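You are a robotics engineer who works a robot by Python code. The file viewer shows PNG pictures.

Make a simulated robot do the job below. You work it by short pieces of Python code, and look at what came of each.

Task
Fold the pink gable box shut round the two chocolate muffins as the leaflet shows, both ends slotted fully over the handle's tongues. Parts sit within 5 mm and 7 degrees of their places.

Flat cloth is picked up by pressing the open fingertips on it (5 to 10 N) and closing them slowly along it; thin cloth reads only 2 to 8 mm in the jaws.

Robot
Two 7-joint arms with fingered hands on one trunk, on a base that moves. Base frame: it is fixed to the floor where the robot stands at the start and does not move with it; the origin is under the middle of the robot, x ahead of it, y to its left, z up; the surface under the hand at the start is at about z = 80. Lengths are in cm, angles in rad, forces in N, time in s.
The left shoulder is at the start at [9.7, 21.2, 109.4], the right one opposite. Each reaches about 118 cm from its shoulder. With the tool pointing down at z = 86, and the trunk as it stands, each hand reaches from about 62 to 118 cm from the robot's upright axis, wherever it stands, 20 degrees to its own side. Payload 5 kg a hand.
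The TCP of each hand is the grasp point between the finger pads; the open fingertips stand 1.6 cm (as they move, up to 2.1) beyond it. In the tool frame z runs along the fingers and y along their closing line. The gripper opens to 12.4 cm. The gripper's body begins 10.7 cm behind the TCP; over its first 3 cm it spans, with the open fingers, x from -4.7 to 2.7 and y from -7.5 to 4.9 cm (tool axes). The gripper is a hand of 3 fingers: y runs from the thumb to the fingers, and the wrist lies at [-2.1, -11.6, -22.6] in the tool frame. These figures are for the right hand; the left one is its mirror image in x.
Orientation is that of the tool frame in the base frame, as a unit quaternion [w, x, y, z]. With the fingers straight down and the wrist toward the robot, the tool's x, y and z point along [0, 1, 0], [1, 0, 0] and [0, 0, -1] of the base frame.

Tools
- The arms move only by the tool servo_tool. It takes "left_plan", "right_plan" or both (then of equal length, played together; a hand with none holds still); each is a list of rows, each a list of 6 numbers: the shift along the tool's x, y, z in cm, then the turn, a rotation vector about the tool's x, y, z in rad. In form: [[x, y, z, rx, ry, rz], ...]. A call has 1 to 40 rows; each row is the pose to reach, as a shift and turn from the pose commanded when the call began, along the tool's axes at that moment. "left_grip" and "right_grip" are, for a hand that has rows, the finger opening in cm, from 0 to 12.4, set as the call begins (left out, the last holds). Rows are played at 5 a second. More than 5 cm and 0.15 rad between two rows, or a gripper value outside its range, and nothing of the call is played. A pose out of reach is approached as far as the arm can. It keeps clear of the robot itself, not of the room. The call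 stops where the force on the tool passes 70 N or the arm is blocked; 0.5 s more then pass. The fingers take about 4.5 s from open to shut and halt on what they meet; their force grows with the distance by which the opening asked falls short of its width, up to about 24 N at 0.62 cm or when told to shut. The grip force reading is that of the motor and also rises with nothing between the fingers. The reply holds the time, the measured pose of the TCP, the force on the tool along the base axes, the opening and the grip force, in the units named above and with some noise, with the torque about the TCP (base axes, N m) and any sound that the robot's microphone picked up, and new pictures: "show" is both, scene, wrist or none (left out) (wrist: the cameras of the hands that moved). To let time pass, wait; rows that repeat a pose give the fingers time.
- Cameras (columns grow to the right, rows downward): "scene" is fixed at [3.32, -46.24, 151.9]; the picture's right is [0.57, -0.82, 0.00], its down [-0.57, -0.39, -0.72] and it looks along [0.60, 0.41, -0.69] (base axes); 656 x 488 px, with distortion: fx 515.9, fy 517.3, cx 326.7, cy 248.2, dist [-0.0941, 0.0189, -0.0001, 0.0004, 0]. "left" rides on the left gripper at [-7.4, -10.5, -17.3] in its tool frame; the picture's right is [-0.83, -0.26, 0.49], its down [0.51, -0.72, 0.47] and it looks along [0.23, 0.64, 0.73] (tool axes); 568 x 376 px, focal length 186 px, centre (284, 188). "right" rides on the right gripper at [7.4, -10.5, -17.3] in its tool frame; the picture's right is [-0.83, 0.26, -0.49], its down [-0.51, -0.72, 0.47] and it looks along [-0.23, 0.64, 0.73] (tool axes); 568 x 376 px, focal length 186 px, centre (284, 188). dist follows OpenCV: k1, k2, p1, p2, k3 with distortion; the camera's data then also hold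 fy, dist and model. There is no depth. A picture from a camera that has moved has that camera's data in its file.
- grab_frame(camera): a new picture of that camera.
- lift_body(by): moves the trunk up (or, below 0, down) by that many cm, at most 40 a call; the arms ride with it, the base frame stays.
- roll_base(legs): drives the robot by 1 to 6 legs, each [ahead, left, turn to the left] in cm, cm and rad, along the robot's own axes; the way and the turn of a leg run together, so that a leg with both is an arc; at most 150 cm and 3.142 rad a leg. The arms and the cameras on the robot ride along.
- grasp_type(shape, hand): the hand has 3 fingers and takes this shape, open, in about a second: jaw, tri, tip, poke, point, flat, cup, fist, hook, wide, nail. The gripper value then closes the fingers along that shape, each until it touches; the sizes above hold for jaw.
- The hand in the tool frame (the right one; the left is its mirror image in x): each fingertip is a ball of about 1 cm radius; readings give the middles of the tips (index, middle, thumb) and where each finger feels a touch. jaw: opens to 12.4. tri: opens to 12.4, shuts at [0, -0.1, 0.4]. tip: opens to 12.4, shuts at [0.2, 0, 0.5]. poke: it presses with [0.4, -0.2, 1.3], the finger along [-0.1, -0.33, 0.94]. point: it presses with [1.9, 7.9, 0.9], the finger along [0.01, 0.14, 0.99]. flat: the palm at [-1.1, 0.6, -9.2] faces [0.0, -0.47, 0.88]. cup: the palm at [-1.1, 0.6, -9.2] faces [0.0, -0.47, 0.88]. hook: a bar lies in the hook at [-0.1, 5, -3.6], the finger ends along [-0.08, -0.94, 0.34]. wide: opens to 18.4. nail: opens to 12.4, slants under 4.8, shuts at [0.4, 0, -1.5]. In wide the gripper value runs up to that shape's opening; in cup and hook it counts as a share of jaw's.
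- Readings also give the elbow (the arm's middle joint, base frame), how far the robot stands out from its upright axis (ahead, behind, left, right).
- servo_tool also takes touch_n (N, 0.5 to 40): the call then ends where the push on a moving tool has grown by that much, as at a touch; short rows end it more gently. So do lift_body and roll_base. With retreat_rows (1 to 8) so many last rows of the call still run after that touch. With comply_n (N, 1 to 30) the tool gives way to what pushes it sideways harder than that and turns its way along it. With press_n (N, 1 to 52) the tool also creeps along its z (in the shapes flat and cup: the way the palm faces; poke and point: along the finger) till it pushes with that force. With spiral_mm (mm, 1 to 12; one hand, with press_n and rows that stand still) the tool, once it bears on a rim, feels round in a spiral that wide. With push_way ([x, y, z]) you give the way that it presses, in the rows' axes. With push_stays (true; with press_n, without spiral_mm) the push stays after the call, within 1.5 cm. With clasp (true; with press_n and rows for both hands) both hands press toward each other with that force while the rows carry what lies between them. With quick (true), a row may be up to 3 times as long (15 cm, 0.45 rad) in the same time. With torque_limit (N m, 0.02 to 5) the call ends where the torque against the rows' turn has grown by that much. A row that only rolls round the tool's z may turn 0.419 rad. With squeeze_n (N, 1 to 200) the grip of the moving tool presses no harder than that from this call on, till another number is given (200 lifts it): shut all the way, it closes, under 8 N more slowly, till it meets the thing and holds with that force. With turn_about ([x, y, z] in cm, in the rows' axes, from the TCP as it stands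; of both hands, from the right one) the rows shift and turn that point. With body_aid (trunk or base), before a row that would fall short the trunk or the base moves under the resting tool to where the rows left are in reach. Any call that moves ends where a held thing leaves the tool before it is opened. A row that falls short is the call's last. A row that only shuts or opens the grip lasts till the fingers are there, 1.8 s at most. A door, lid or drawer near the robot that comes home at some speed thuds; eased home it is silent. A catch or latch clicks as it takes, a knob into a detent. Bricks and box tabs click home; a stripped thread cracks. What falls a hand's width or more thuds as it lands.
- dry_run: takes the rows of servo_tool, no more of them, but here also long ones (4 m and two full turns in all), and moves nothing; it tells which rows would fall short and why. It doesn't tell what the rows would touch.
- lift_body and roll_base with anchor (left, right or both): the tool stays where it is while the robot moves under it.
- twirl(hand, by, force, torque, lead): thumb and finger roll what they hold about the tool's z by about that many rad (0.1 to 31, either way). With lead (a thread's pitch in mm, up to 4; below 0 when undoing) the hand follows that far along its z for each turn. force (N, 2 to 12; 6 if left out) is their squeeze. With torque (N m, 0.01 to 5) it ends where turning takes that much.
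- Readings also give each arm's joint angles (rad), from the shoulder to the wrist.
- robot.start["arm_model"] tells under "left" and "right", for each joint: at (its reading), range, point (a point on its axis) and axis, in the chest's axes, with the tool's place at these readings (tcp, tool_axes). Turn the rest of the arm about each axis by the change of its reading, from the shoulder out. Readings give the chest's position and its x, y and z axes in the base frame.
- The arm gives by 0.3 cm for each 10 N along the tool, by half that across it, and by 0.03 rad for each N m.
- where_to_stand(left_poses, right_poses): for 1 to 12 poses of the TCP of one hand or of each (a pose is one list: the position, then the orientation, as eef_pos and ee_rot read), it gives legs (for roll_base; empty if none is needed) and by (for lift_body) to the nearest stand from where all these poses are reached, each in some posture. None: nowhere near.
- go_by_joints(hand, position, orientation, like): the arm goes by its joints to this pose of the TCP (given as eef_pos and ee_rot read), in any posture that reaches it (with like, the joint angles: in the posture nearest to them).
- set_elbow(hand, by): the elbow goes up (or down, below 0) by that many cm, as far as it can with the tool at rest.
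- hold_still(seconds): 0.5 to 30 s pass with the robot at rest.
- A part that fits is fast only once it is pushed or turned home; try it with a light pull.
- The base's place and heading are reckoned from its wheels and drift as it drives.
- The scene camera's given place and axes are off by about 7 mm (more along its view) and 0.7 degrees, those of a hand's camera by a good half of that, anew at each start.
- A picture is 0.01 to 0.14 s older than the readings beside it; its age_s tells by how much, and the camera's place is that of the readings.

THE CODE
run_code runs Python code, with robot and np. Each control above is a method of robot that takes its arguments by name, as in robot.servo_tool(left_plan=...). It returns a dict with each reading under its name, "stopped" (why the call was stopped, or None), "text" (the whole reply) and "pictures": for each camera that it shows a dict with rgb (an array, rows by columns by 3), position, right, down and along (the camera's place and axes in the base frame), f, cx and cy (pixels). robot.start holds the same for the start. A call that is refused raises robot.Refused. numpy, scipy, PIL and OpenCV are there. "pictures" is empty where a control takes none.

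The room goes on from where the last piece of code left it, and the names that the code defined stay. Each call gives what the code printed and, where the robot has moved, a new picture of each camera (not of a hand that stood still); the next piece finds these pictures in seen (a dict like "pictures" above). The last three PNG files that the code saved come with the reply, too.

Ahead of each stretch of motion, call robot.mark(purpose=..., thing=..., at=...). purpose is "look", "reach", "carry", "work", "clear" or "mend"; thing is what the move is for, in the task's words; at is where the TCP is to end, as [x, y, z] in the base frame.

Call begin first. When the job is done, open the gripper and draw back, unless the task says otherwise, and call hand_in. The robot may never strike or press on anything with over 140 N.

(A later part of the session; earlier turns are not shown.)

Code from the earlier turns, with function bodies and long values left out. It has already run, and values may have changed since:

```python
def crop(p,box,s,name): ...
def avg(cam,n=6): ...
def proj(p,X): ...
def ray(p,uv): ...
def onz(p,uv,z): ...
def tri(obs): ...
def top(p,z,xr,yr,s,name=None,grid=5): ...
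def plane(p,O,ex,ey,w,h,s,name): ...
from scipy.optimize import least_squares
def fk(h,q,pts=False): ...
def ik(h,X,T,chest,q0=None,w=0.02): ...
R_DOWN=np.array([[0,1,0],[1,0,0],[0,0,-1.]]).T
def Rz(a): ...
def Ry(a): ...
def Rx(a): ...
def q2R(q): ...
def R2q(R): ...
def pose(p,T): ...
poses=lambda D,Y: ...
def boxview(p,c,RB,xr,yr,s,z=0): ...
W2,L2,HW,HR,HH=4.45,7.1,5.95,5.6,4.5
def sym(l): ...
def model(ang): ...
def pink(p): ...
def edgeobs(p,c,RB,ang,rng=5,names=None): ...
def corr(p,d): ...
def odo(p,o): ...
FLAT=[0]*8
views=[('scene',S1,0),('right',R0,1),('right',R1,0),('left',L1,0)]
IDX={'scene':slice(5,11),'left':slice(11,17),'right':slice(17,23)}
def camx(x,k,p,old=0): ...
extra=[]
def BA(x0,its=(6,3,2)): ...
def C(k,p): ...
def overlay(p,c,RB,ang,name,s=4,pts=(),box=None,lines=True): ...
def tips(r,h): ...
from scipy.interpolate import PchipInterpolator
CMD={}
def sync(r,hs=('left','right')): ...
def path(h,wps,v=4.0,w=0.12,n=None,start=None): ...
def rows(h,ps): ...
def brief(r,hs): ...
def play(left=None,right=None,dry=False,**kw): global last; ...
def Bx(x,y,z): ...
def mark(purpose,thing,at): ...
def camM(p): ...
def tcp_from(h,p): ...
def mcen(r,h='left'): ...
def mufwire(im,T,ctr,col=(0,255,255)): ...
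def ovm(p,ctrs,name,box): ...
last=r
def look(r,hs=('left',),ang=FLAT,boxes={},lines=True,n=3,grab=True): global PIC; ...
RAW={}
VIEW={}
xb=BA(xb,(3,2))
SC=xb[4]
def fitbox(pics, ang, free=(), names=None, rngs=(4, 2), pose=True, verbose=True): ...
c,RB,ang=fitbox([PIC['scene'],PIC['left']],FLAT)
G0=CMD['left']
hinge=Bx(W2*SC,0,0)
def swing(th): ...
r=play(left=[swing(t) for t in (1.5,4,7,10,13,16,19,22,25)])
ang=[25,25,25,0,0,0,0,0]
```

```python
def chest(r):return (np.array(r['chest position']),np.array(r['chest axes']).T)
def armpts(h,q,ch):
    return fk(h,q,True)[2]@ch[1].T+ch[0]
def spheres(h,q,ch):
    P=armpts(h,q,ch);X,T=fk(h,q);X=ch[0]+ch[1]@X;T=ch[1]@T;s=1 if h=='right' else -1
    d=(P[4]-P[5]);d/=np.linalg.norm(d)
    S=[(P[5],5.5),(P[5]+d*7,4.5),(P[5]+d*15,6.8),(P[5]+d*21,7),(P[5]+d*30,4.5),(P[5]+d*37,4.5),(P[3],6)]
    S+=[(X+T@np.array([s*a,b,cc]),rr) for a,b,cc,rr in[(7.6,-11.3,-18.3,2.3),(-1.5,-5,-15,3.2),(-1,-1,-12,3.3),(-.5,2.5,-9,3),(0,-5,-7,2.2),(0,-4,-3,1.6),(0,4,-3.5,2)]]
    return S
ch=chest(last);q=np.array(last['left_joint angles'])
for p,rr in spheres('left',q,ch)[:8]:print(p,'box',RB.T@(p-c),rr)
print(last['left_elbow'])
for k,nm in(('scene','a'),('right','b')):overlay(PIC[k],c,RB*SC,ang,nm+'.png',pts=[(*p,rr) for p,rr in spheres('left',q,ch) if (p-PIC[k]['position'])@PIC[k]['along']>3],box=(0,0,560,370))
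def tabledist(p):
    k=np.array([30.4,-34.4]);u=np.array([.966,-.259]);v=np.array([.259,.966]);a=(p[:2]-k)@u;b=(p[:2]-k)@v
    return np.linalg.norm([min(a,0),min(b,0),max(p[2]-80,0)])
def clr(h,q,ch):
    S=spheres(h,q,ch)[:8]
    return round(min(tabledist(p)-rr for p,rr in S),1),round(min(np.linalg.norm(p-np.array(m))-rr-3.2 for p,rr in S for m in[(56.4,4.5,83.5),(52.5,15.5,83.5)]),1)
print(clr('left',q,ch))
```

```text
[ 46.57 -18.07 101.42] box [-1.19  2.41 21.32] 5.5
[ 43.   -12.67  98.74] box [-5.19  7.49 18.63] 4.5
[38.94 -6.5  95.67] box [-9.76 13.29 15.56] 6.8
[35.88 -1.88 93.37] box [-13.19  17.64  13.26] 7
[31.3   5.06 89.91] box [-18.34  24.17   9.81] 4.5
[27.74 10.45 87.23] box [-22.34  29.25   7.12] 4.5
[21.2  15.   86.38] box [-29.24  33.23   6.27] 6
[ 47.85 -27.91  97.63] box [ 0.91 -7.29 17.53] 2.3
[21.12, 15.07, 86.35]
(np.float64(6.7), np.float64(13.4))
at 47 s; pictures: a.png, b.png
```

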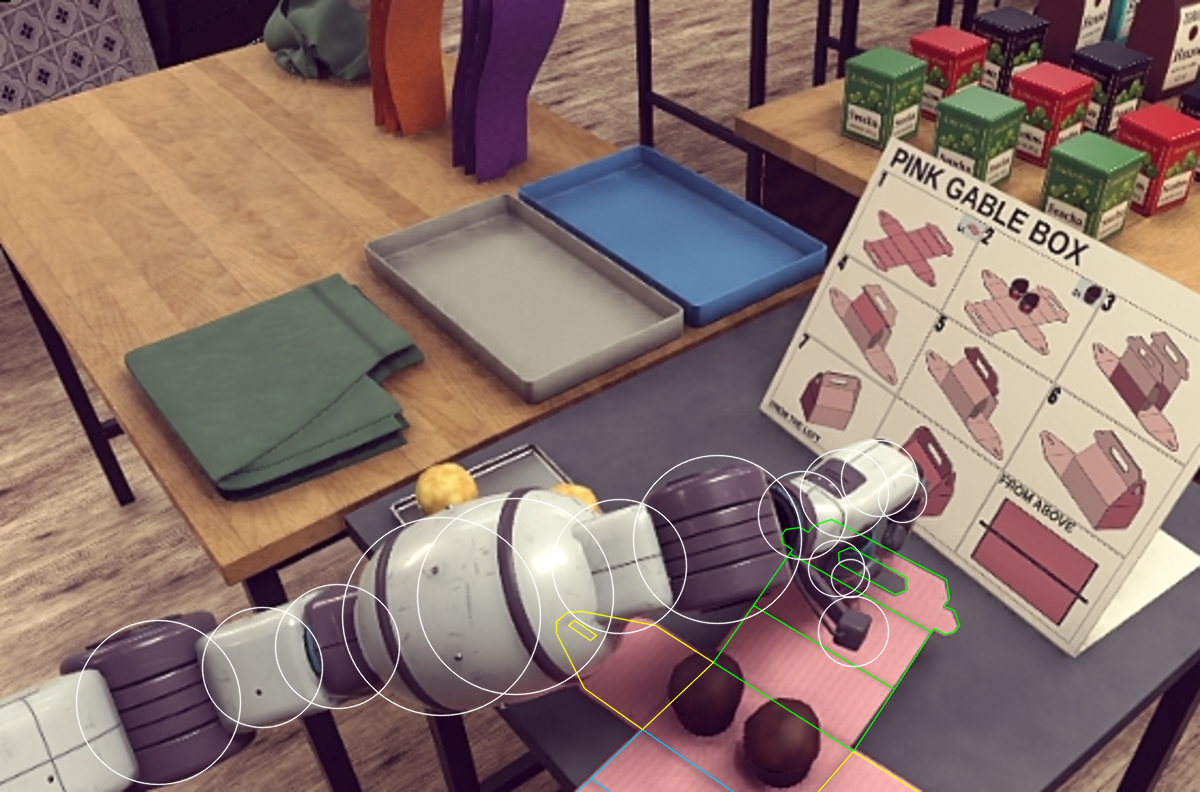

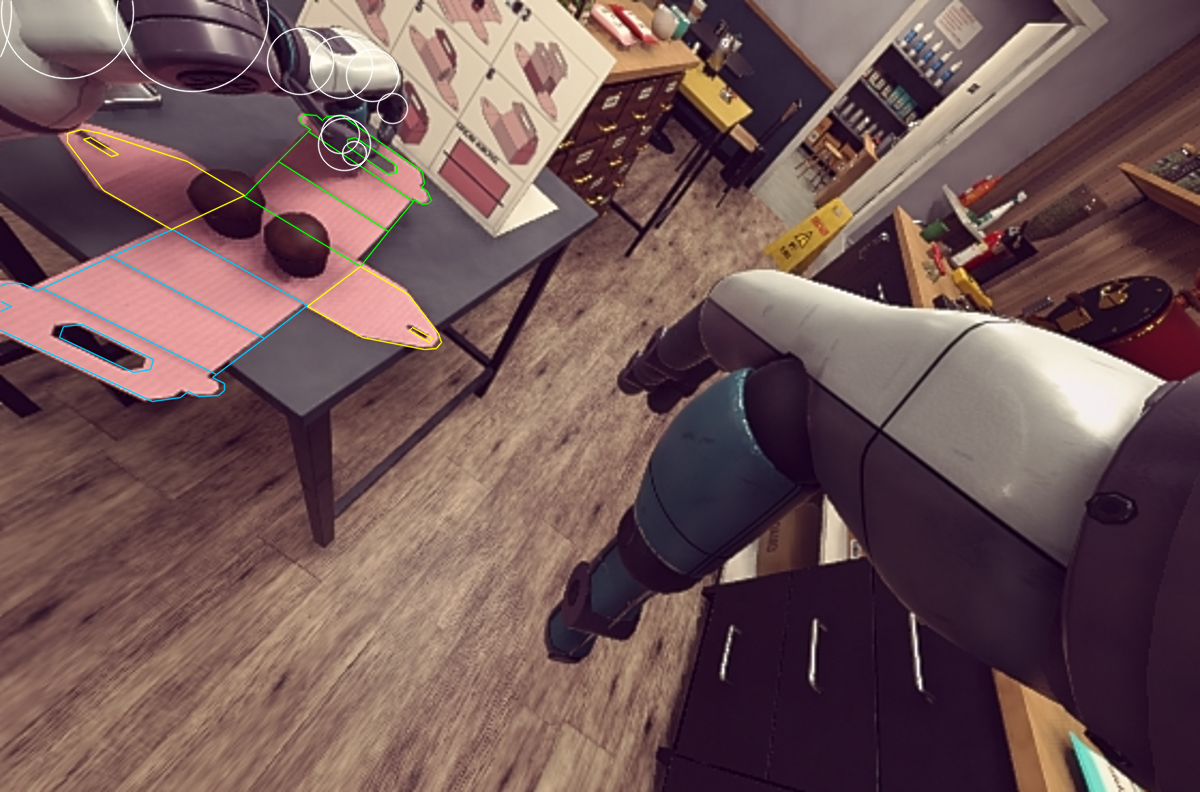

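```python
HWs,HRs=HW*SC,HR*SC
G0b=(RB.T@(G0[0]-c)-np.array([(W2+HW+HR)*SC,0,0]),RB.T@G0[1]);cF,RBF=c.copy(),RB.copy()
def farpose(a,ph,h):
    o=np.array([W2*SC,0,0])+Ry(-a)@[HWs,0,0]+Ry(-ph)@[HRs,0,0]
    return cF+RBF@(o+Ry(-h)@G0b[0]),RBF@Ry(-h)@G0b[1]
KEY=np.array([(25,25,25),(35,50,42),(60,98,56),(90,141,66),(100,158,68)],float)
ql=np.array(last['left_joint angles']);QL=[]
for k in PchipInterpolator(np.arange(5),KEY)(np.arange(0,4.1,.5)):
    ql,e,mg=ik('left',*farpose(*k),ch,ql);QL.append(ql);print(k,ql,round(e,2),round(mg,2),clr('left',ql,ch),RB.T@(armpts('left',ql,ch)[5]-c))
def gapLR(ql,qr,ch):
    return round(min(np.linalg.norm(p-p2)-a-b for p,a in spheres('left',ql,ch) for p2,b in spheres('right',qr,ch)),1)
for yaw,lean,pit in[(0,45,0),(20,35,0),(40,25,10),(60,15,15),(90,0,20)]:
    T=RB@Rz(yaw)@Rx(lean)@Ry(-pit)@R_DOWN
    qr,e,mg=ik('right',Bx(0,-9.5,2),T,ch,np.array(last['right_joint angles']))
    print(yaw,lean,qr,round(e,2),round(mg,2),[float(gapLR(a,qr,ch)) for a in QL],clr('right',qr,ch))
```

```text
[25. 25. 25.] [ 1.71  0.37 -1.01  1.54  0.21 -1.23  0.97] 0.0 0.77 (np.float64(8.5), np.float64(13.5)) [-1.32  2.58 21.59]
[28.53 35.08 33.89] [ 1.65  0.39 -1.    1.63  0.03 -1.19  1.03] 0.0 0.79 (np.float64(7.4), np.float64(14.5)) [-4.37  2.58 20.07]
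[35. 50. 42.] [ 1.57  0.39 -0.95  1.72 -0.15 -1.16  1.05] 0.0 0.8 (np.float64(6.7), np.float64(16.1)) [-7.49  2.58 18.95]
[45.88 72.44 49.46] [ 1.46  0.38 -0.86  1.82 -0.32 -1.14  1.03] 0.0 0.69 (np.float64(7.0), np.float64(18.6)) [-11.4    2.58  18.11]
[60. 98. 56.] [ 1.34  0.35 -0.79  1.93 -0.48 -1.1   0.99] 0.0 0.58 (np.float64(7.8), np.float64(21.9)) [-15.83   2.58  16.67]
[ 76.53 122.12  62.04] [ 1.22  0.35 -0.77  2.02 -0.65 -1.05  1.01] 0.0 0.49 (np.float64(9.8), np.float64(25.4)) [-20.1    2.58  14.11]
[ 90. 141.  66.] [ 1.14  0.35 -0.77  2.07 -0.78 -1.01  1.06] 0.0 0.44 (np.float64(8.7), np.float64(28.1)) [-23.03   2.58  11.48]
[ 96.88 152.05  67.42] [ 1.1   0.35 -0.77  2.09 -0.84 -0.99  1.09] 0.0 0.42 (np.float64(8.1), np.float64(29.6)) [-24.36   2.58   9.97]
[100. 158.  68.] [ 1.08  0.35 -0.77  2.09 -0.88 -0.98  1.1 ] 0.0 0.42 (np.float64(7.8), np.float64(30.2)) [-24.94   2.58   9.17]
0 45 [ 1.56  0.93 -1.03  1.89 -2.03  0.72 -1.97] 0.0 0.62 [8.2, 7.9, 7.1, 6.9, 6.9, 9.0, 10.3, 10.0, 9.8] (np.float64(14.2), np.float64(43.9))
20 35 [ 1.62  0.84 -0.99  1.74 -1.69  0.93 -2.58] 0.0 0.42 [6.3, 6.2, 6.9, 7.2, 8.1, 9.4, 9.9, 10.3, 10.4] (np.float64(16.3), np.float64(43.8))
40 25 [ 1.67  0.85 -1.05  1.72 -1.57  0.87 -2.99] 0.0 0.01 [4.3, 4.5, 5.6, 7.5, 7.5, 7.7, 8.2, 8.6, 8.7] (np.float64(16.4), np.float64(45.0))
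60 15 [ 2.16  0.91 -1.71  1.83 -1.57  0.52 -3.  ] 4.95 0.0 [1.8, 1.2, 1.7, 3.6, 5.1, 5.3, 5.4, 5.7, 5.8] (np.float64(16.1), np.float64(44.0))
90 0 [ 2.62  0.56 -2.54  1.48 -2.86 -0.82 -1.93] 0.0 0.0 [1.9, 1.3, 2.1, 4.7, 5.7, 5.3, 5.0, 5.0, 5.1] (np.float64(15.8), np.float64(47.6))
at 47 s; pictures: none, as the robot has not moved
```

```python
TR=RB@Rz(10)@Rx(42)@R_DOWN
mid=np.array([-1.6,1.7,0.5])
pr=Bx(1.7,-9.5,0.8)-TR@mid
sync(last,['right'])
ps=path('right',[(pr+[-6,-12,11],TR),(pr+[-.5,-1,3.5],TR),(pr+[0,0,1.6],TR)],v=2.5,w=0.08)
play(right=ps,dry=True)
mark('reach','right end flap, to hold the box down',pr)
r=play(right=ps,right_grip=1.5)
look(r,hs=('left','right'),ang=ang,boxes={'left':(200,130,450,376),'right':(60,60,400,376)})
```

```text
dry 18 every row is in reach
right fingertips at the last pose, as now bent (base frame): [[53.6, -27.9, 84.2], [53.9, -29.7, 82.4], [39.4, -30.0, 83.7]]
t 51.3 stopped None ['left_touch: [[-0.02, 0.3, -0.6], -, [0.26, -1.05, -0.45]]', "right joints allow a turn about the tool's z of: [6.283, -0.349]"]
  right pos [46.69, -29.4, 83.8] box [-0.12 -8.87  3.69] F [0.5, -0.1, 0.4] M [0.0, -0.01, -0.02] gap 1.38 gf 0.1 tips [[0.81, 1.64, 0.53], [-1.53, 1.66, 0.47], [-0.05, -1.8, 0.32]] q [1.288, 0.641, -0.494, 1.824, -1.974, 1.148, -2.428]
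scene ((212, 216, 481, 481), 4.150943396226415)
left ((200, 130, 450, 376), 4.471544715447155)
right ((60, 60, 400, 376), 3.481012658227848)
at 51 s; pictures: scene, right, a.png, b.png, c.png
```

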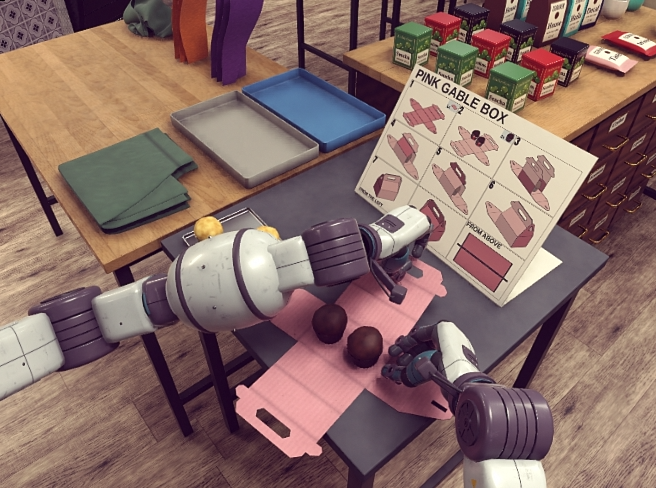

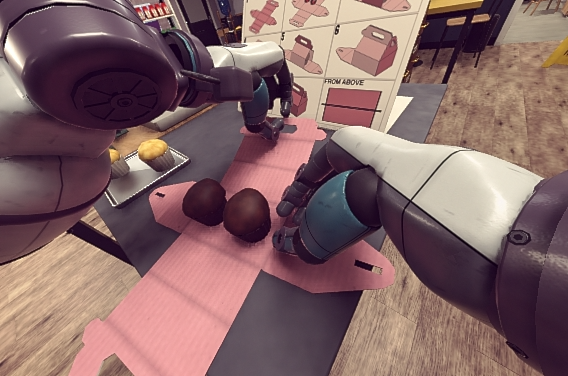

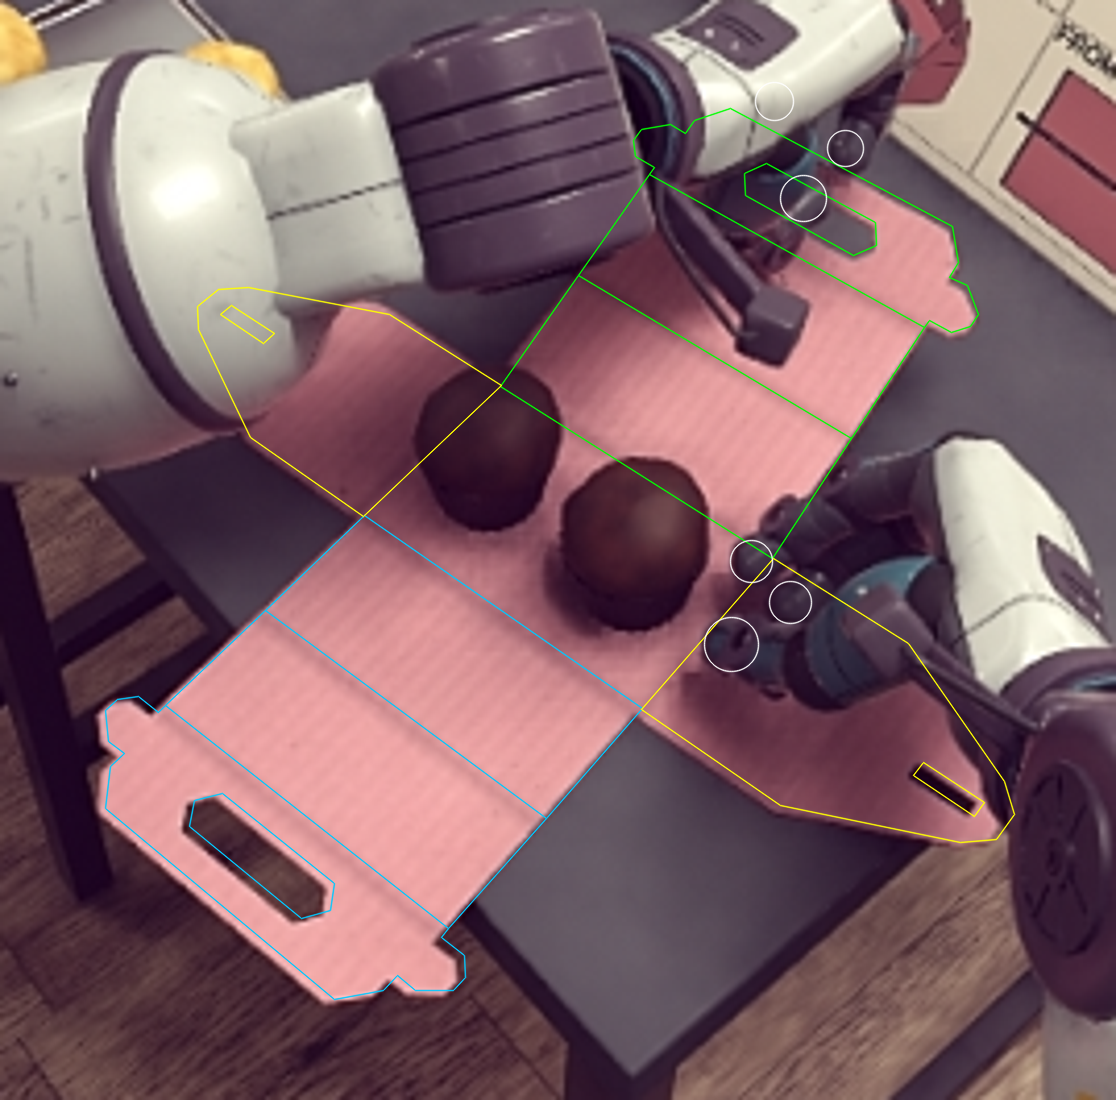

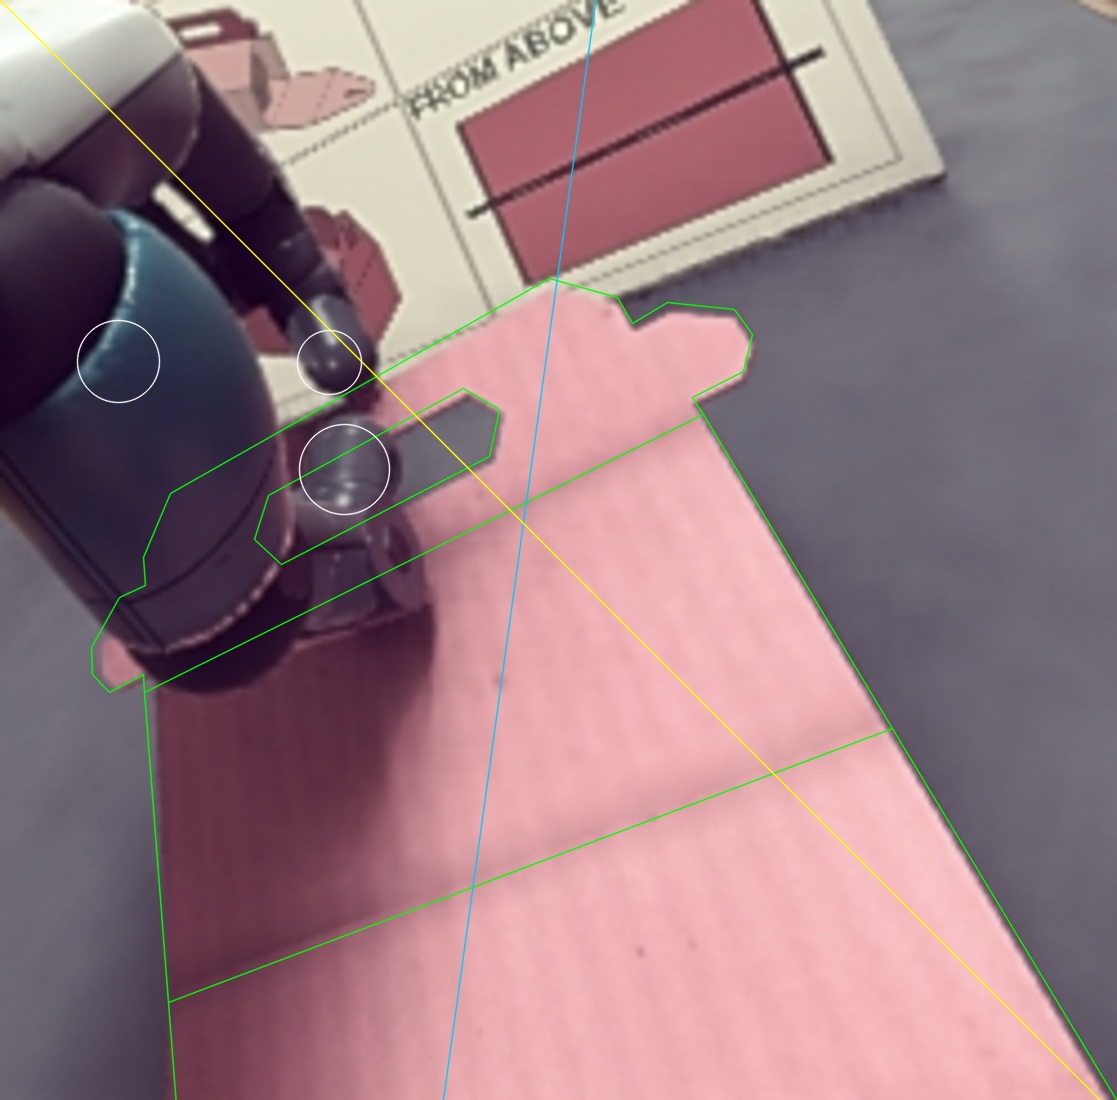

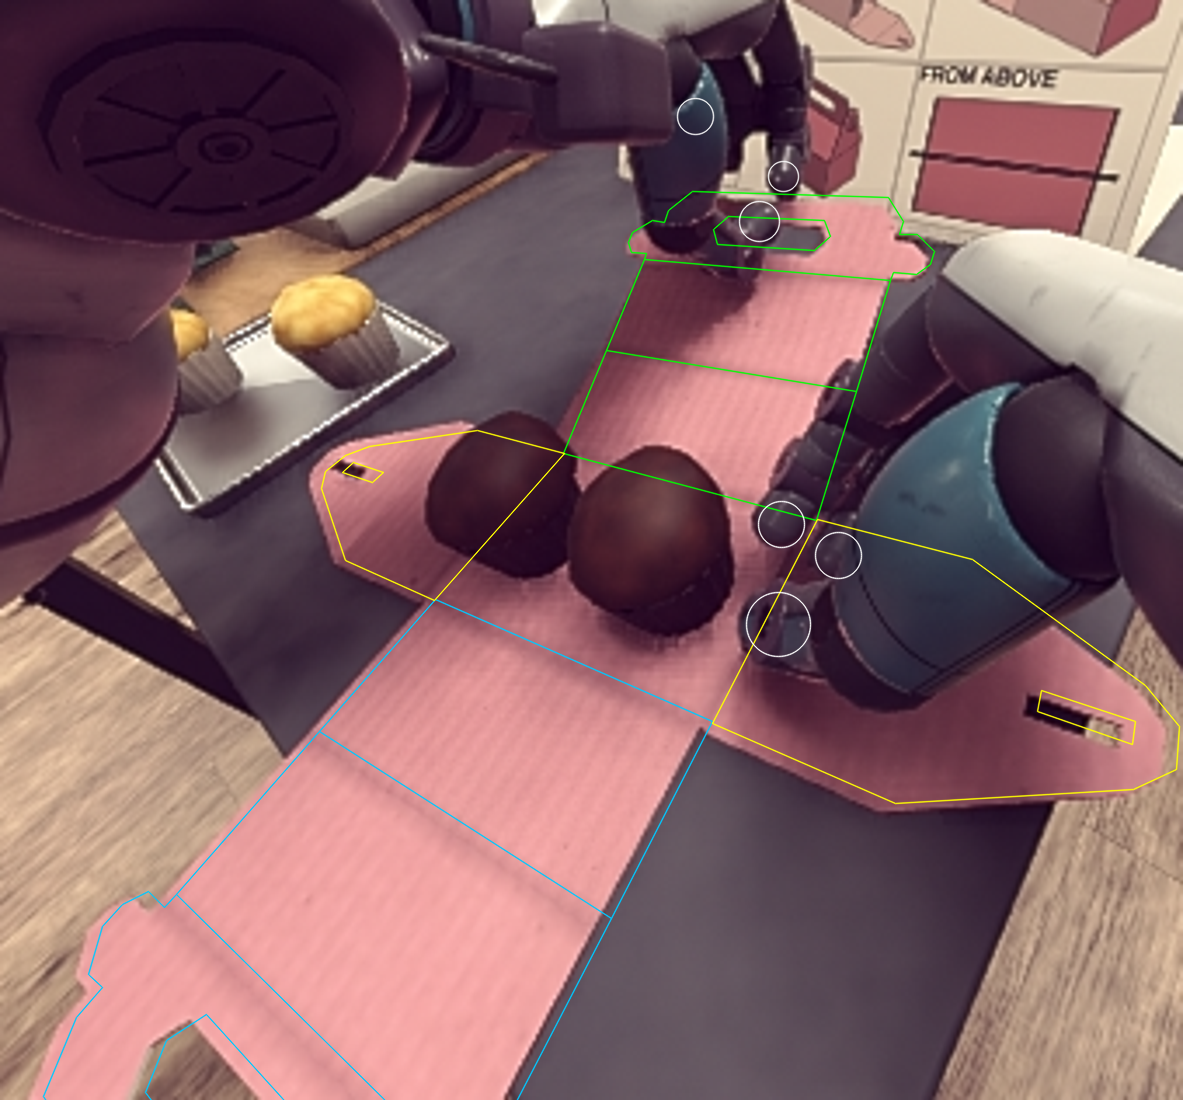

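```python
mark('work','right end flap, holding the box down',pr)
r=play(right=path('right',[(pr+[0,-0.35,-0.25],TR)],v=0.3),touch_n=3)
r=play(right=[CMD['right']]*5,press_n=5,push_way=(CMD['right'][1].T@[0,0,-1]).tolist(),push_stays=True)
print(r['right_mean force'],r['left_mean force'])
look(r,hs=('left','right'),ang=ang,boxes={'left':(200,130,450,376),'right':(60,60,400,376)})
cc,RR,b=fitbox([PIC['scene'],PIC['right']],ang,free=(0,1,2))
cc,RR,b=fitbox([PIC['scene']],ang,free=(0,1,2))
```

```text
resync right [0.06 0.19 0.86]
t 52.9 stopped stopped in row 6 (right hand): the force on the tool changed by as much as was asked; the commanded pose now lies on the row's line, as far along as the tool got ['left_touch: [[0.01, 0.24, -0.54], -, [0.23, -1.09, -0.45]]', 'right_touch: [-, [-2.09, 1.33, 1.46], -]', "right joints allow a turn about the tool's z of: [6.283, -0.349]", "stopped in row 6 (right hand): the force on the tool changed by as much as was asked; the commanded pose now lies on the row's line, as far along as the tool got"]
  right pos [46.74, -29.64, 82.96] box [-0.05 -9.11  2.85] F [0.4, 0.3, 1.6] M [-0.01, 0.01, 0.0] gap 1.39 gf 0.1 tips [[0.81, 1.64, 0.53], [-1.53, 1.66, 0.47], [-0.05, -1.8, 0.32]] q [1.276, 0.644, -0.497, 1.817, -1.976, 1.133, -2.44]
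  resync right [-0.06 -0.06 -0.23]
t 54.3 stopped None ['left_touch: [[0.02, 0.23, -0.59], -, [0.23, -1.07, -0.44]]', 'right_touch: [-, [-2.07, 1.29, 1.57], -]', "right joints allow a turn about the tool's z of: [6.283, -0.349]"]
  right pos [46.68, -29.7, 82.73] box [-0.1  -9.17  2.62] F [0.3, 0.6, 3.7] M [-0.02, -0.09, 0.03] gap 1.46 gf 0.2 tips [[0.81, 1.64, 0.53], [-1.61, 1.7, 0.46], [-0.05, -1.8, 0.32]] q [1.272, 0.644, -0.497, 1.817, -1.977, 1.127, -2.443]
[0.72, 0.13, 2.99] [-0.91, -0.23, -1.12]
scene ((212, 216, 481, 481), 4.150943396226415)
left ((200, 130, 450, 376), 4.471544715447155)
right ((60, 60, 400, 376), 3.481012658227848)
fit [ 47.42 -20.41  80.11] -5.15 [13.65 33.18 28.19  0.    0.    0.    0.    0.  ] n [94, 74] inl 129
fit [ 47.42 -20.47  80.11] -5.24 [16.43 25.92 28.5   0.    0.    0.    0.    0.  ] n [95] inl 100
at 54 s; pictures: scene, right, a.png, b.png, c.png
```

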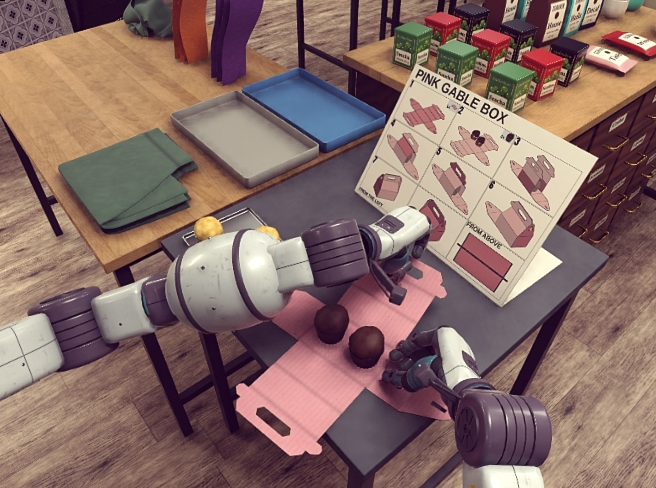

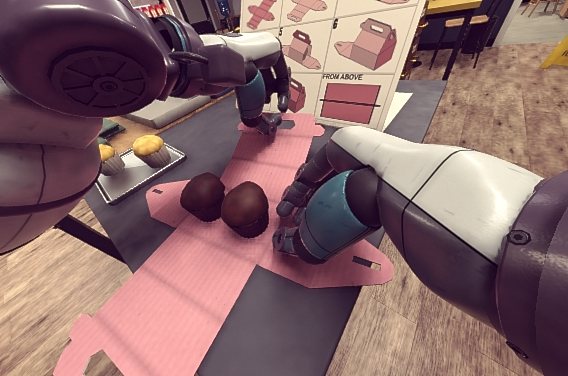

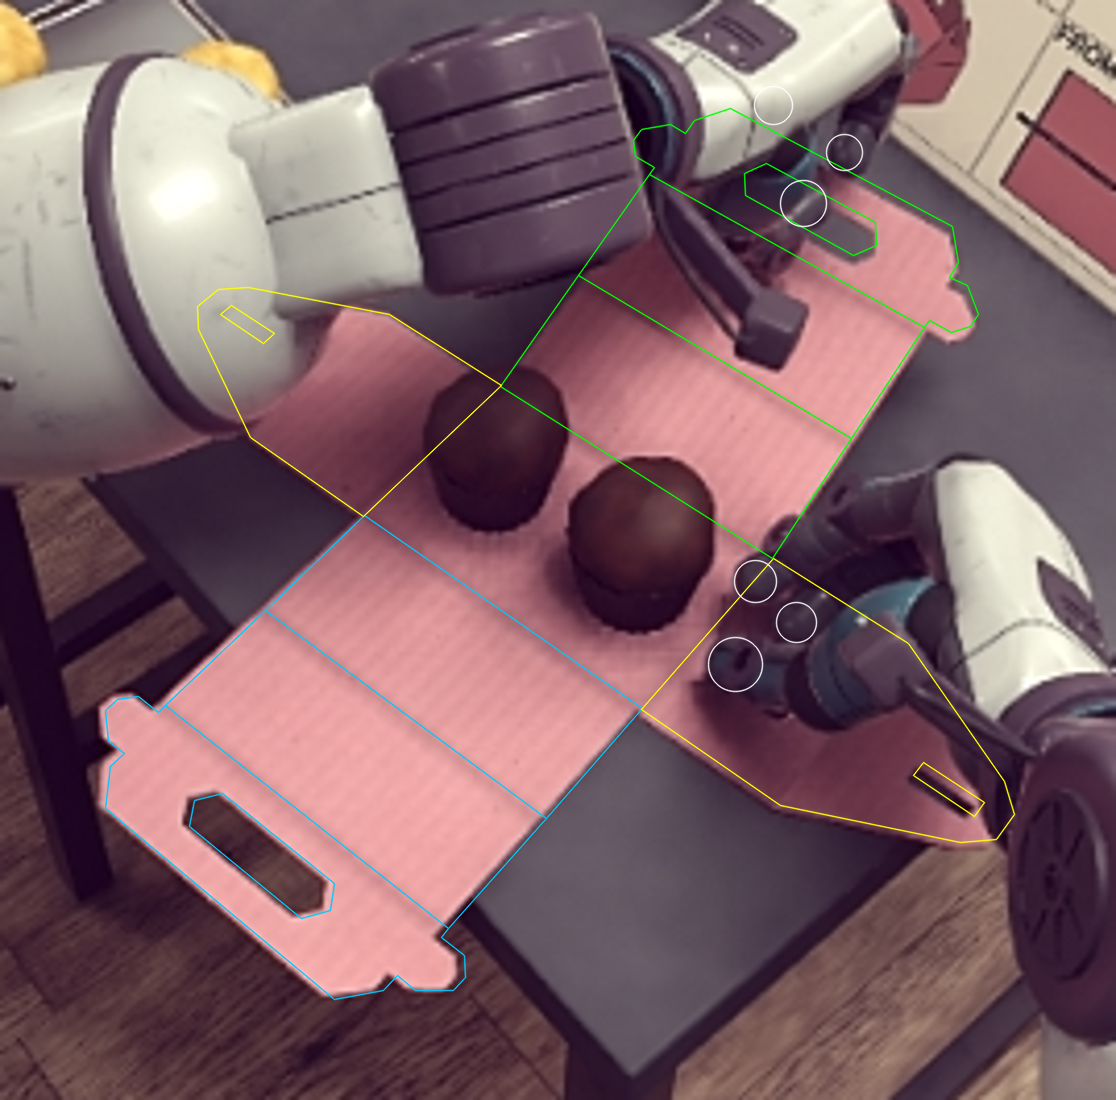

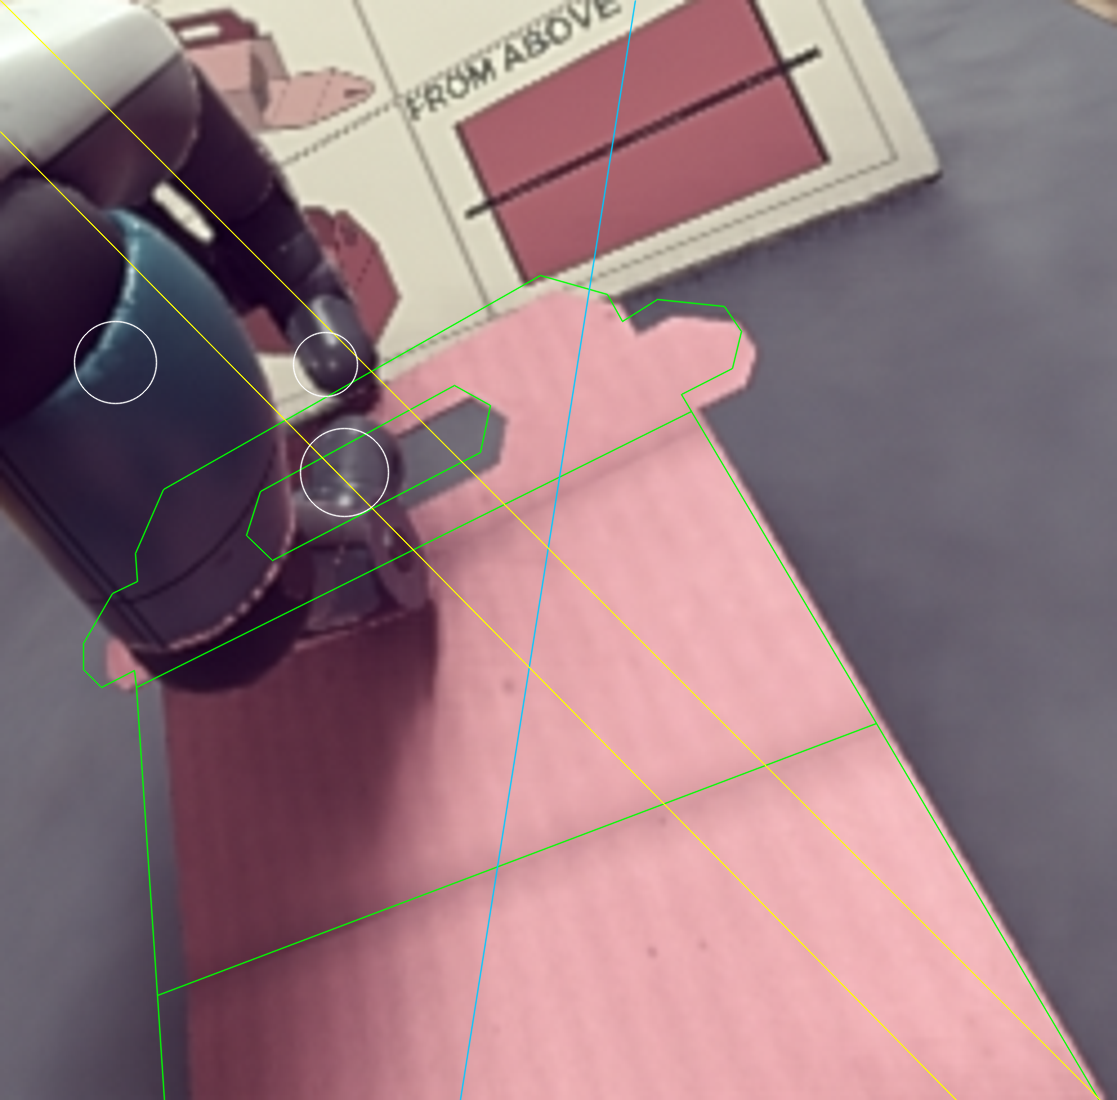

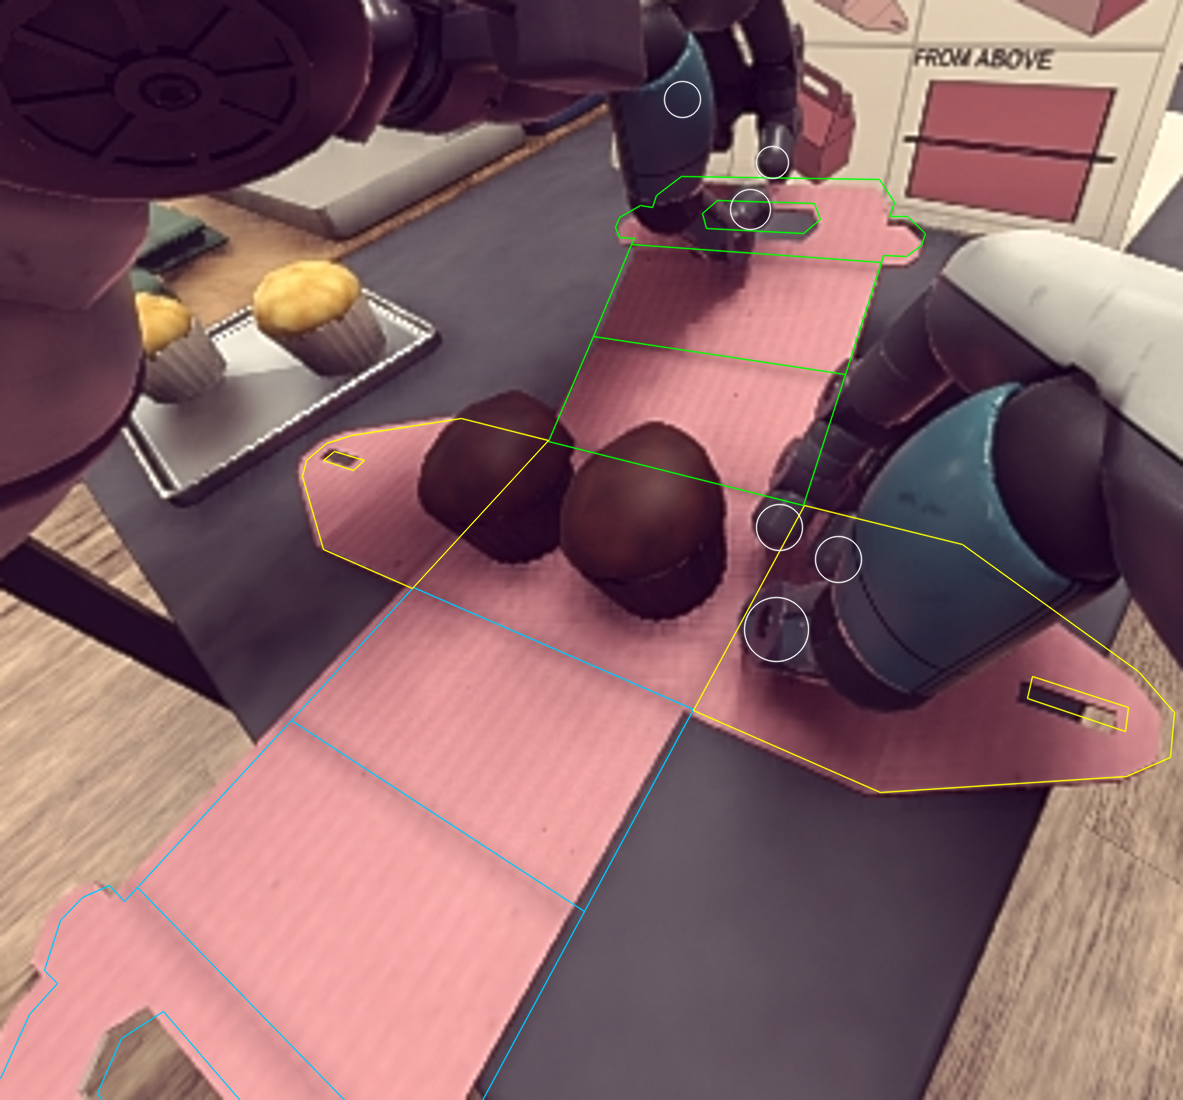

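```python
c=np.array([47.44,-20.48,80.11]);RB=Rz(-5.1)
cF=np.array([47.47,-20.56,80.11])
KI=PchipInterpolator(np.arange(5),KEY)
mark('work','far wall of the pink gable box',farpose(*KEY[3])[0])
ps=[farpose(*k) for k in KI(np.linspace(0,2,13)[1:])]
play(left=ps,dry=True)
r=play(left=ps)
ang=[60,98,56,0,0,0,0,0]
print(clr('left',np.array(r['left_joint angles']),chest(r)),r['right_wrist_force'])
look(r,hs=('left','right'),ang=ang,boxes={'left':(200,130,450,376),'right':(60,60,400,376)})
cc,RR,b=fitbox([PIC['scene'],PIC['right'],PIC['left']],ang,free=(0,1,2))
```

```text
dry 12 every row is in reach
left fingertips at the last pose, as now bent (base frame): [[56.2, -21.6, 95.0], [51.1, -19.3, 96.9], [54.5, -21.1, 92.7]]
  resync left [ 4.67 -0.51 -2.18]
t 56.3 stopped stopped in row 9 (left hand): the held thing left the tool; the commanded pose is now the measured one ['right_touch: [-, [-2.2, 1.27, 1.52], -]', "left joints allow a turn about the tool's z of: [4.712, -2.269]", 'stopped in row 9 (left hand): the held thing left the tool; the commanded pose is now the measured one']
  left pos [61.49, -21.37, 91.55] box [14.07  0.36 11.44] F [-0.1, -0.2, 0.4] M [0.03, 0.01, 0.01] gap 0.01 gf 0.0 tips [[-0.7, 0.74, -1.45], [1.15, -0.49, -5.81], [-0.23, -1.16, -1.76]] q [1.504, 0.391, -0.911, 1.792, -0.281, -1.155, 1.061]
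(np.float64(7.0), np.float64(17.9)) [-0.1, 0.1, 5.2]
scene ((211, 214, 480, 481), 4.119850187265918)
left ((200, 130, 450, 376), 4.471544715447155)
right ((60, 60, 400, 376), 3.481012658227848)
fit [ 47.38 -20.46  80.11] -5.17 [55.99 99.72 54.92  0.    0.    0.    0.    0.  ] n [62, 48, 7] inl 88
at 56 s; pictures: scene, left, a.png, b.png, c.png
```

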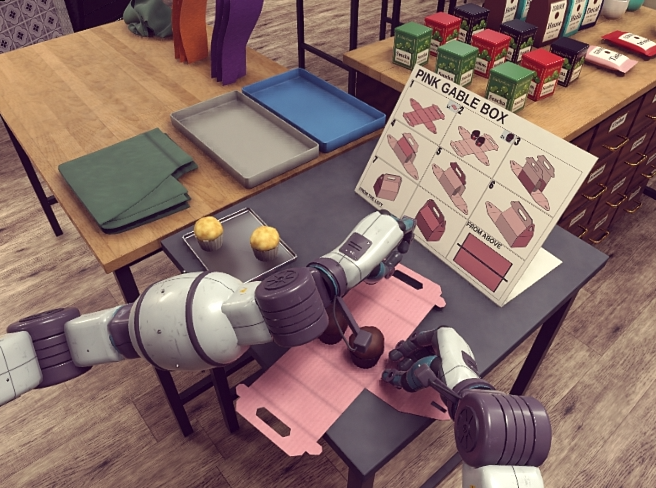

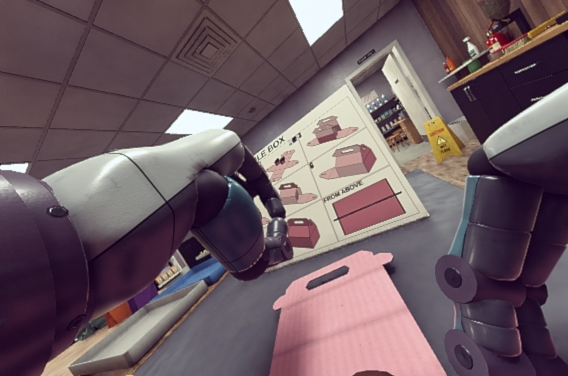

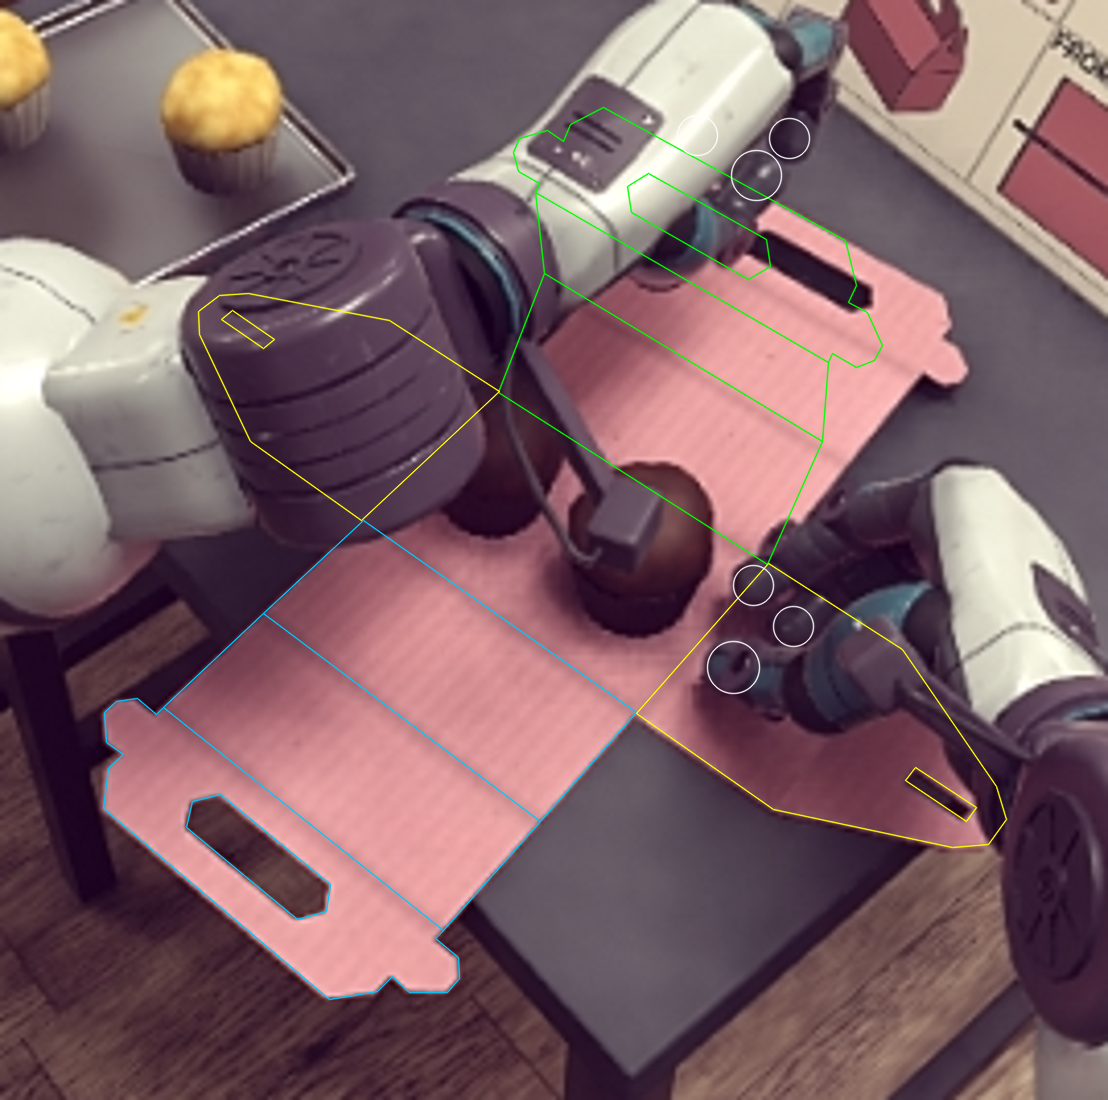

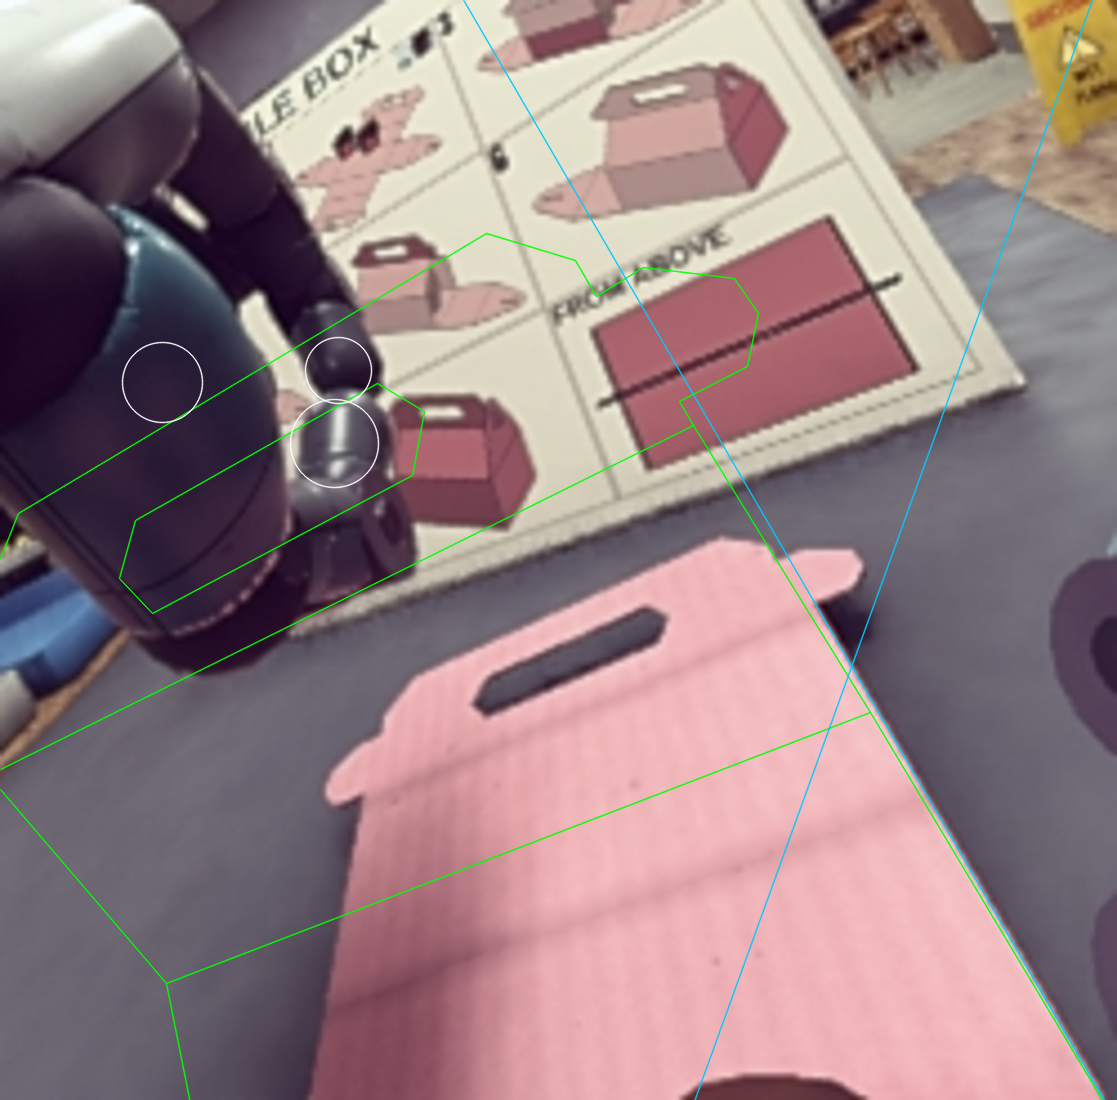

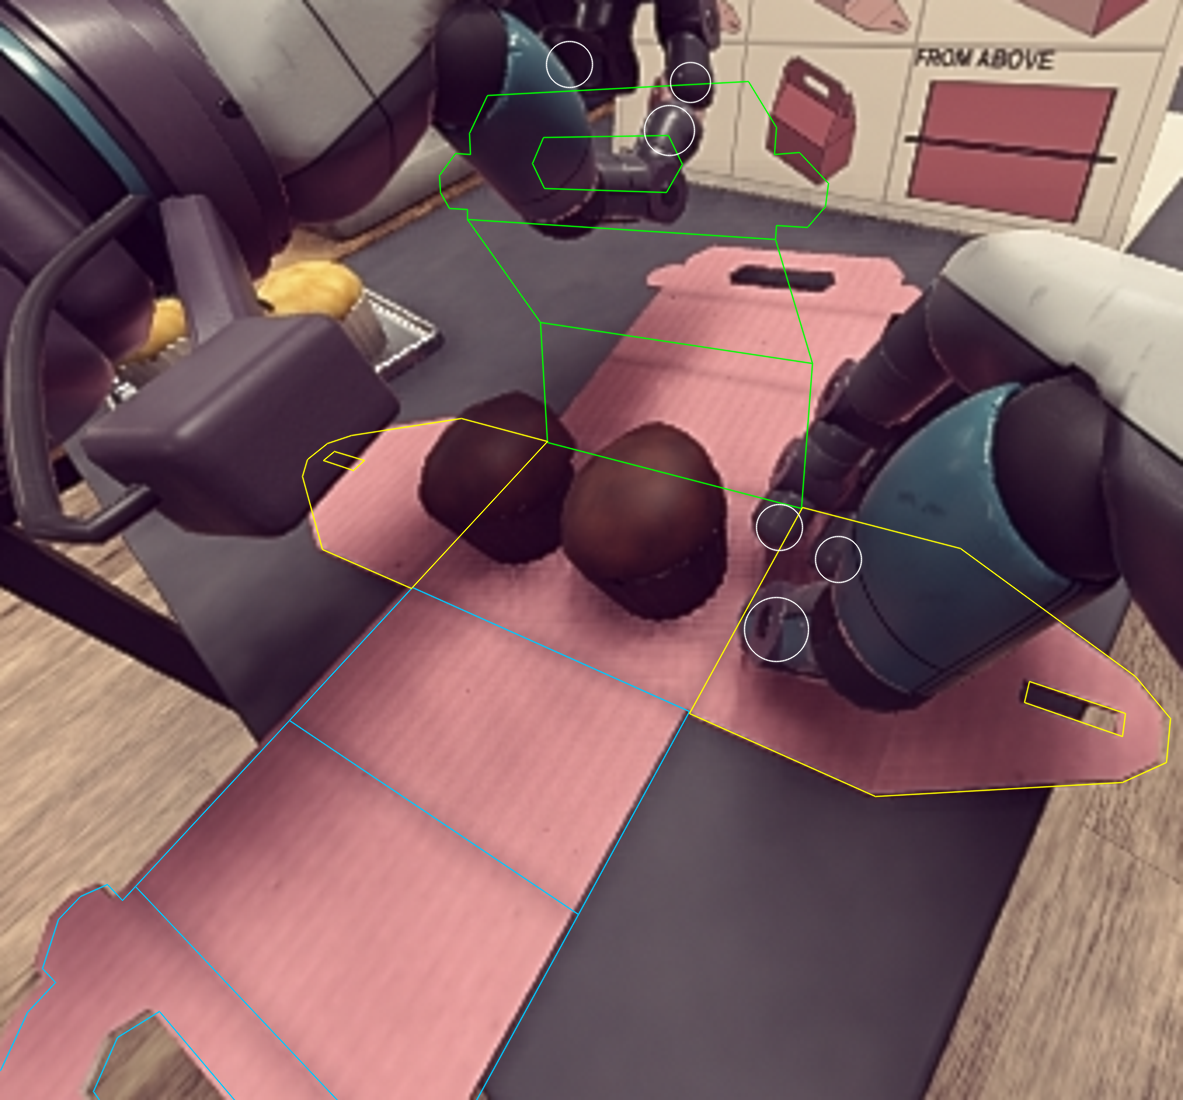

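```python
for a0 in(4,8):
    cc,RR,b=fitbox([PIC['scene'],PIC['right'],PIC['left']],[a0]*3+[0]*5,free=(0,1,2),rngs=(6,4,2))
c,RB,ang=cc,RR,b
look(r,hs=('left','right'),ang=ang,boxes={'left':(250,220,450,376),'right':(60,60,400,376)},grab=False)
print([ (HW*np.sin(np.radians(b[0]))), HR*np.sin(np.radians(b[1])),HH*np.sin(np.radians(b[2]))])
```

```text
fit [ 47.36 -20.48  80.11] -5.22 [7.26 6.25 6.06 0.   0.   0.   0.   0.  ] n [90, 82, 48] inl 190
fit [ 47.36 -20.48  80.11] -5.22 [7.02 6.54 6.   0.   0.   0.   0.   0.  ] n [91, 84, 50] inl 193
scene ((210, 232, 479, 481), 4.417670682730924)
left ((250, 220, 450, 376), 6.0)
right ((60, 60, 400, 376), 3.481012658227848)
[np.float64(0.7276149891278637), np.float64(0.6379828666515243), np.float64(0.47021387343729504)]
at 56 s; pictures: a.png, b.png, c.png
```

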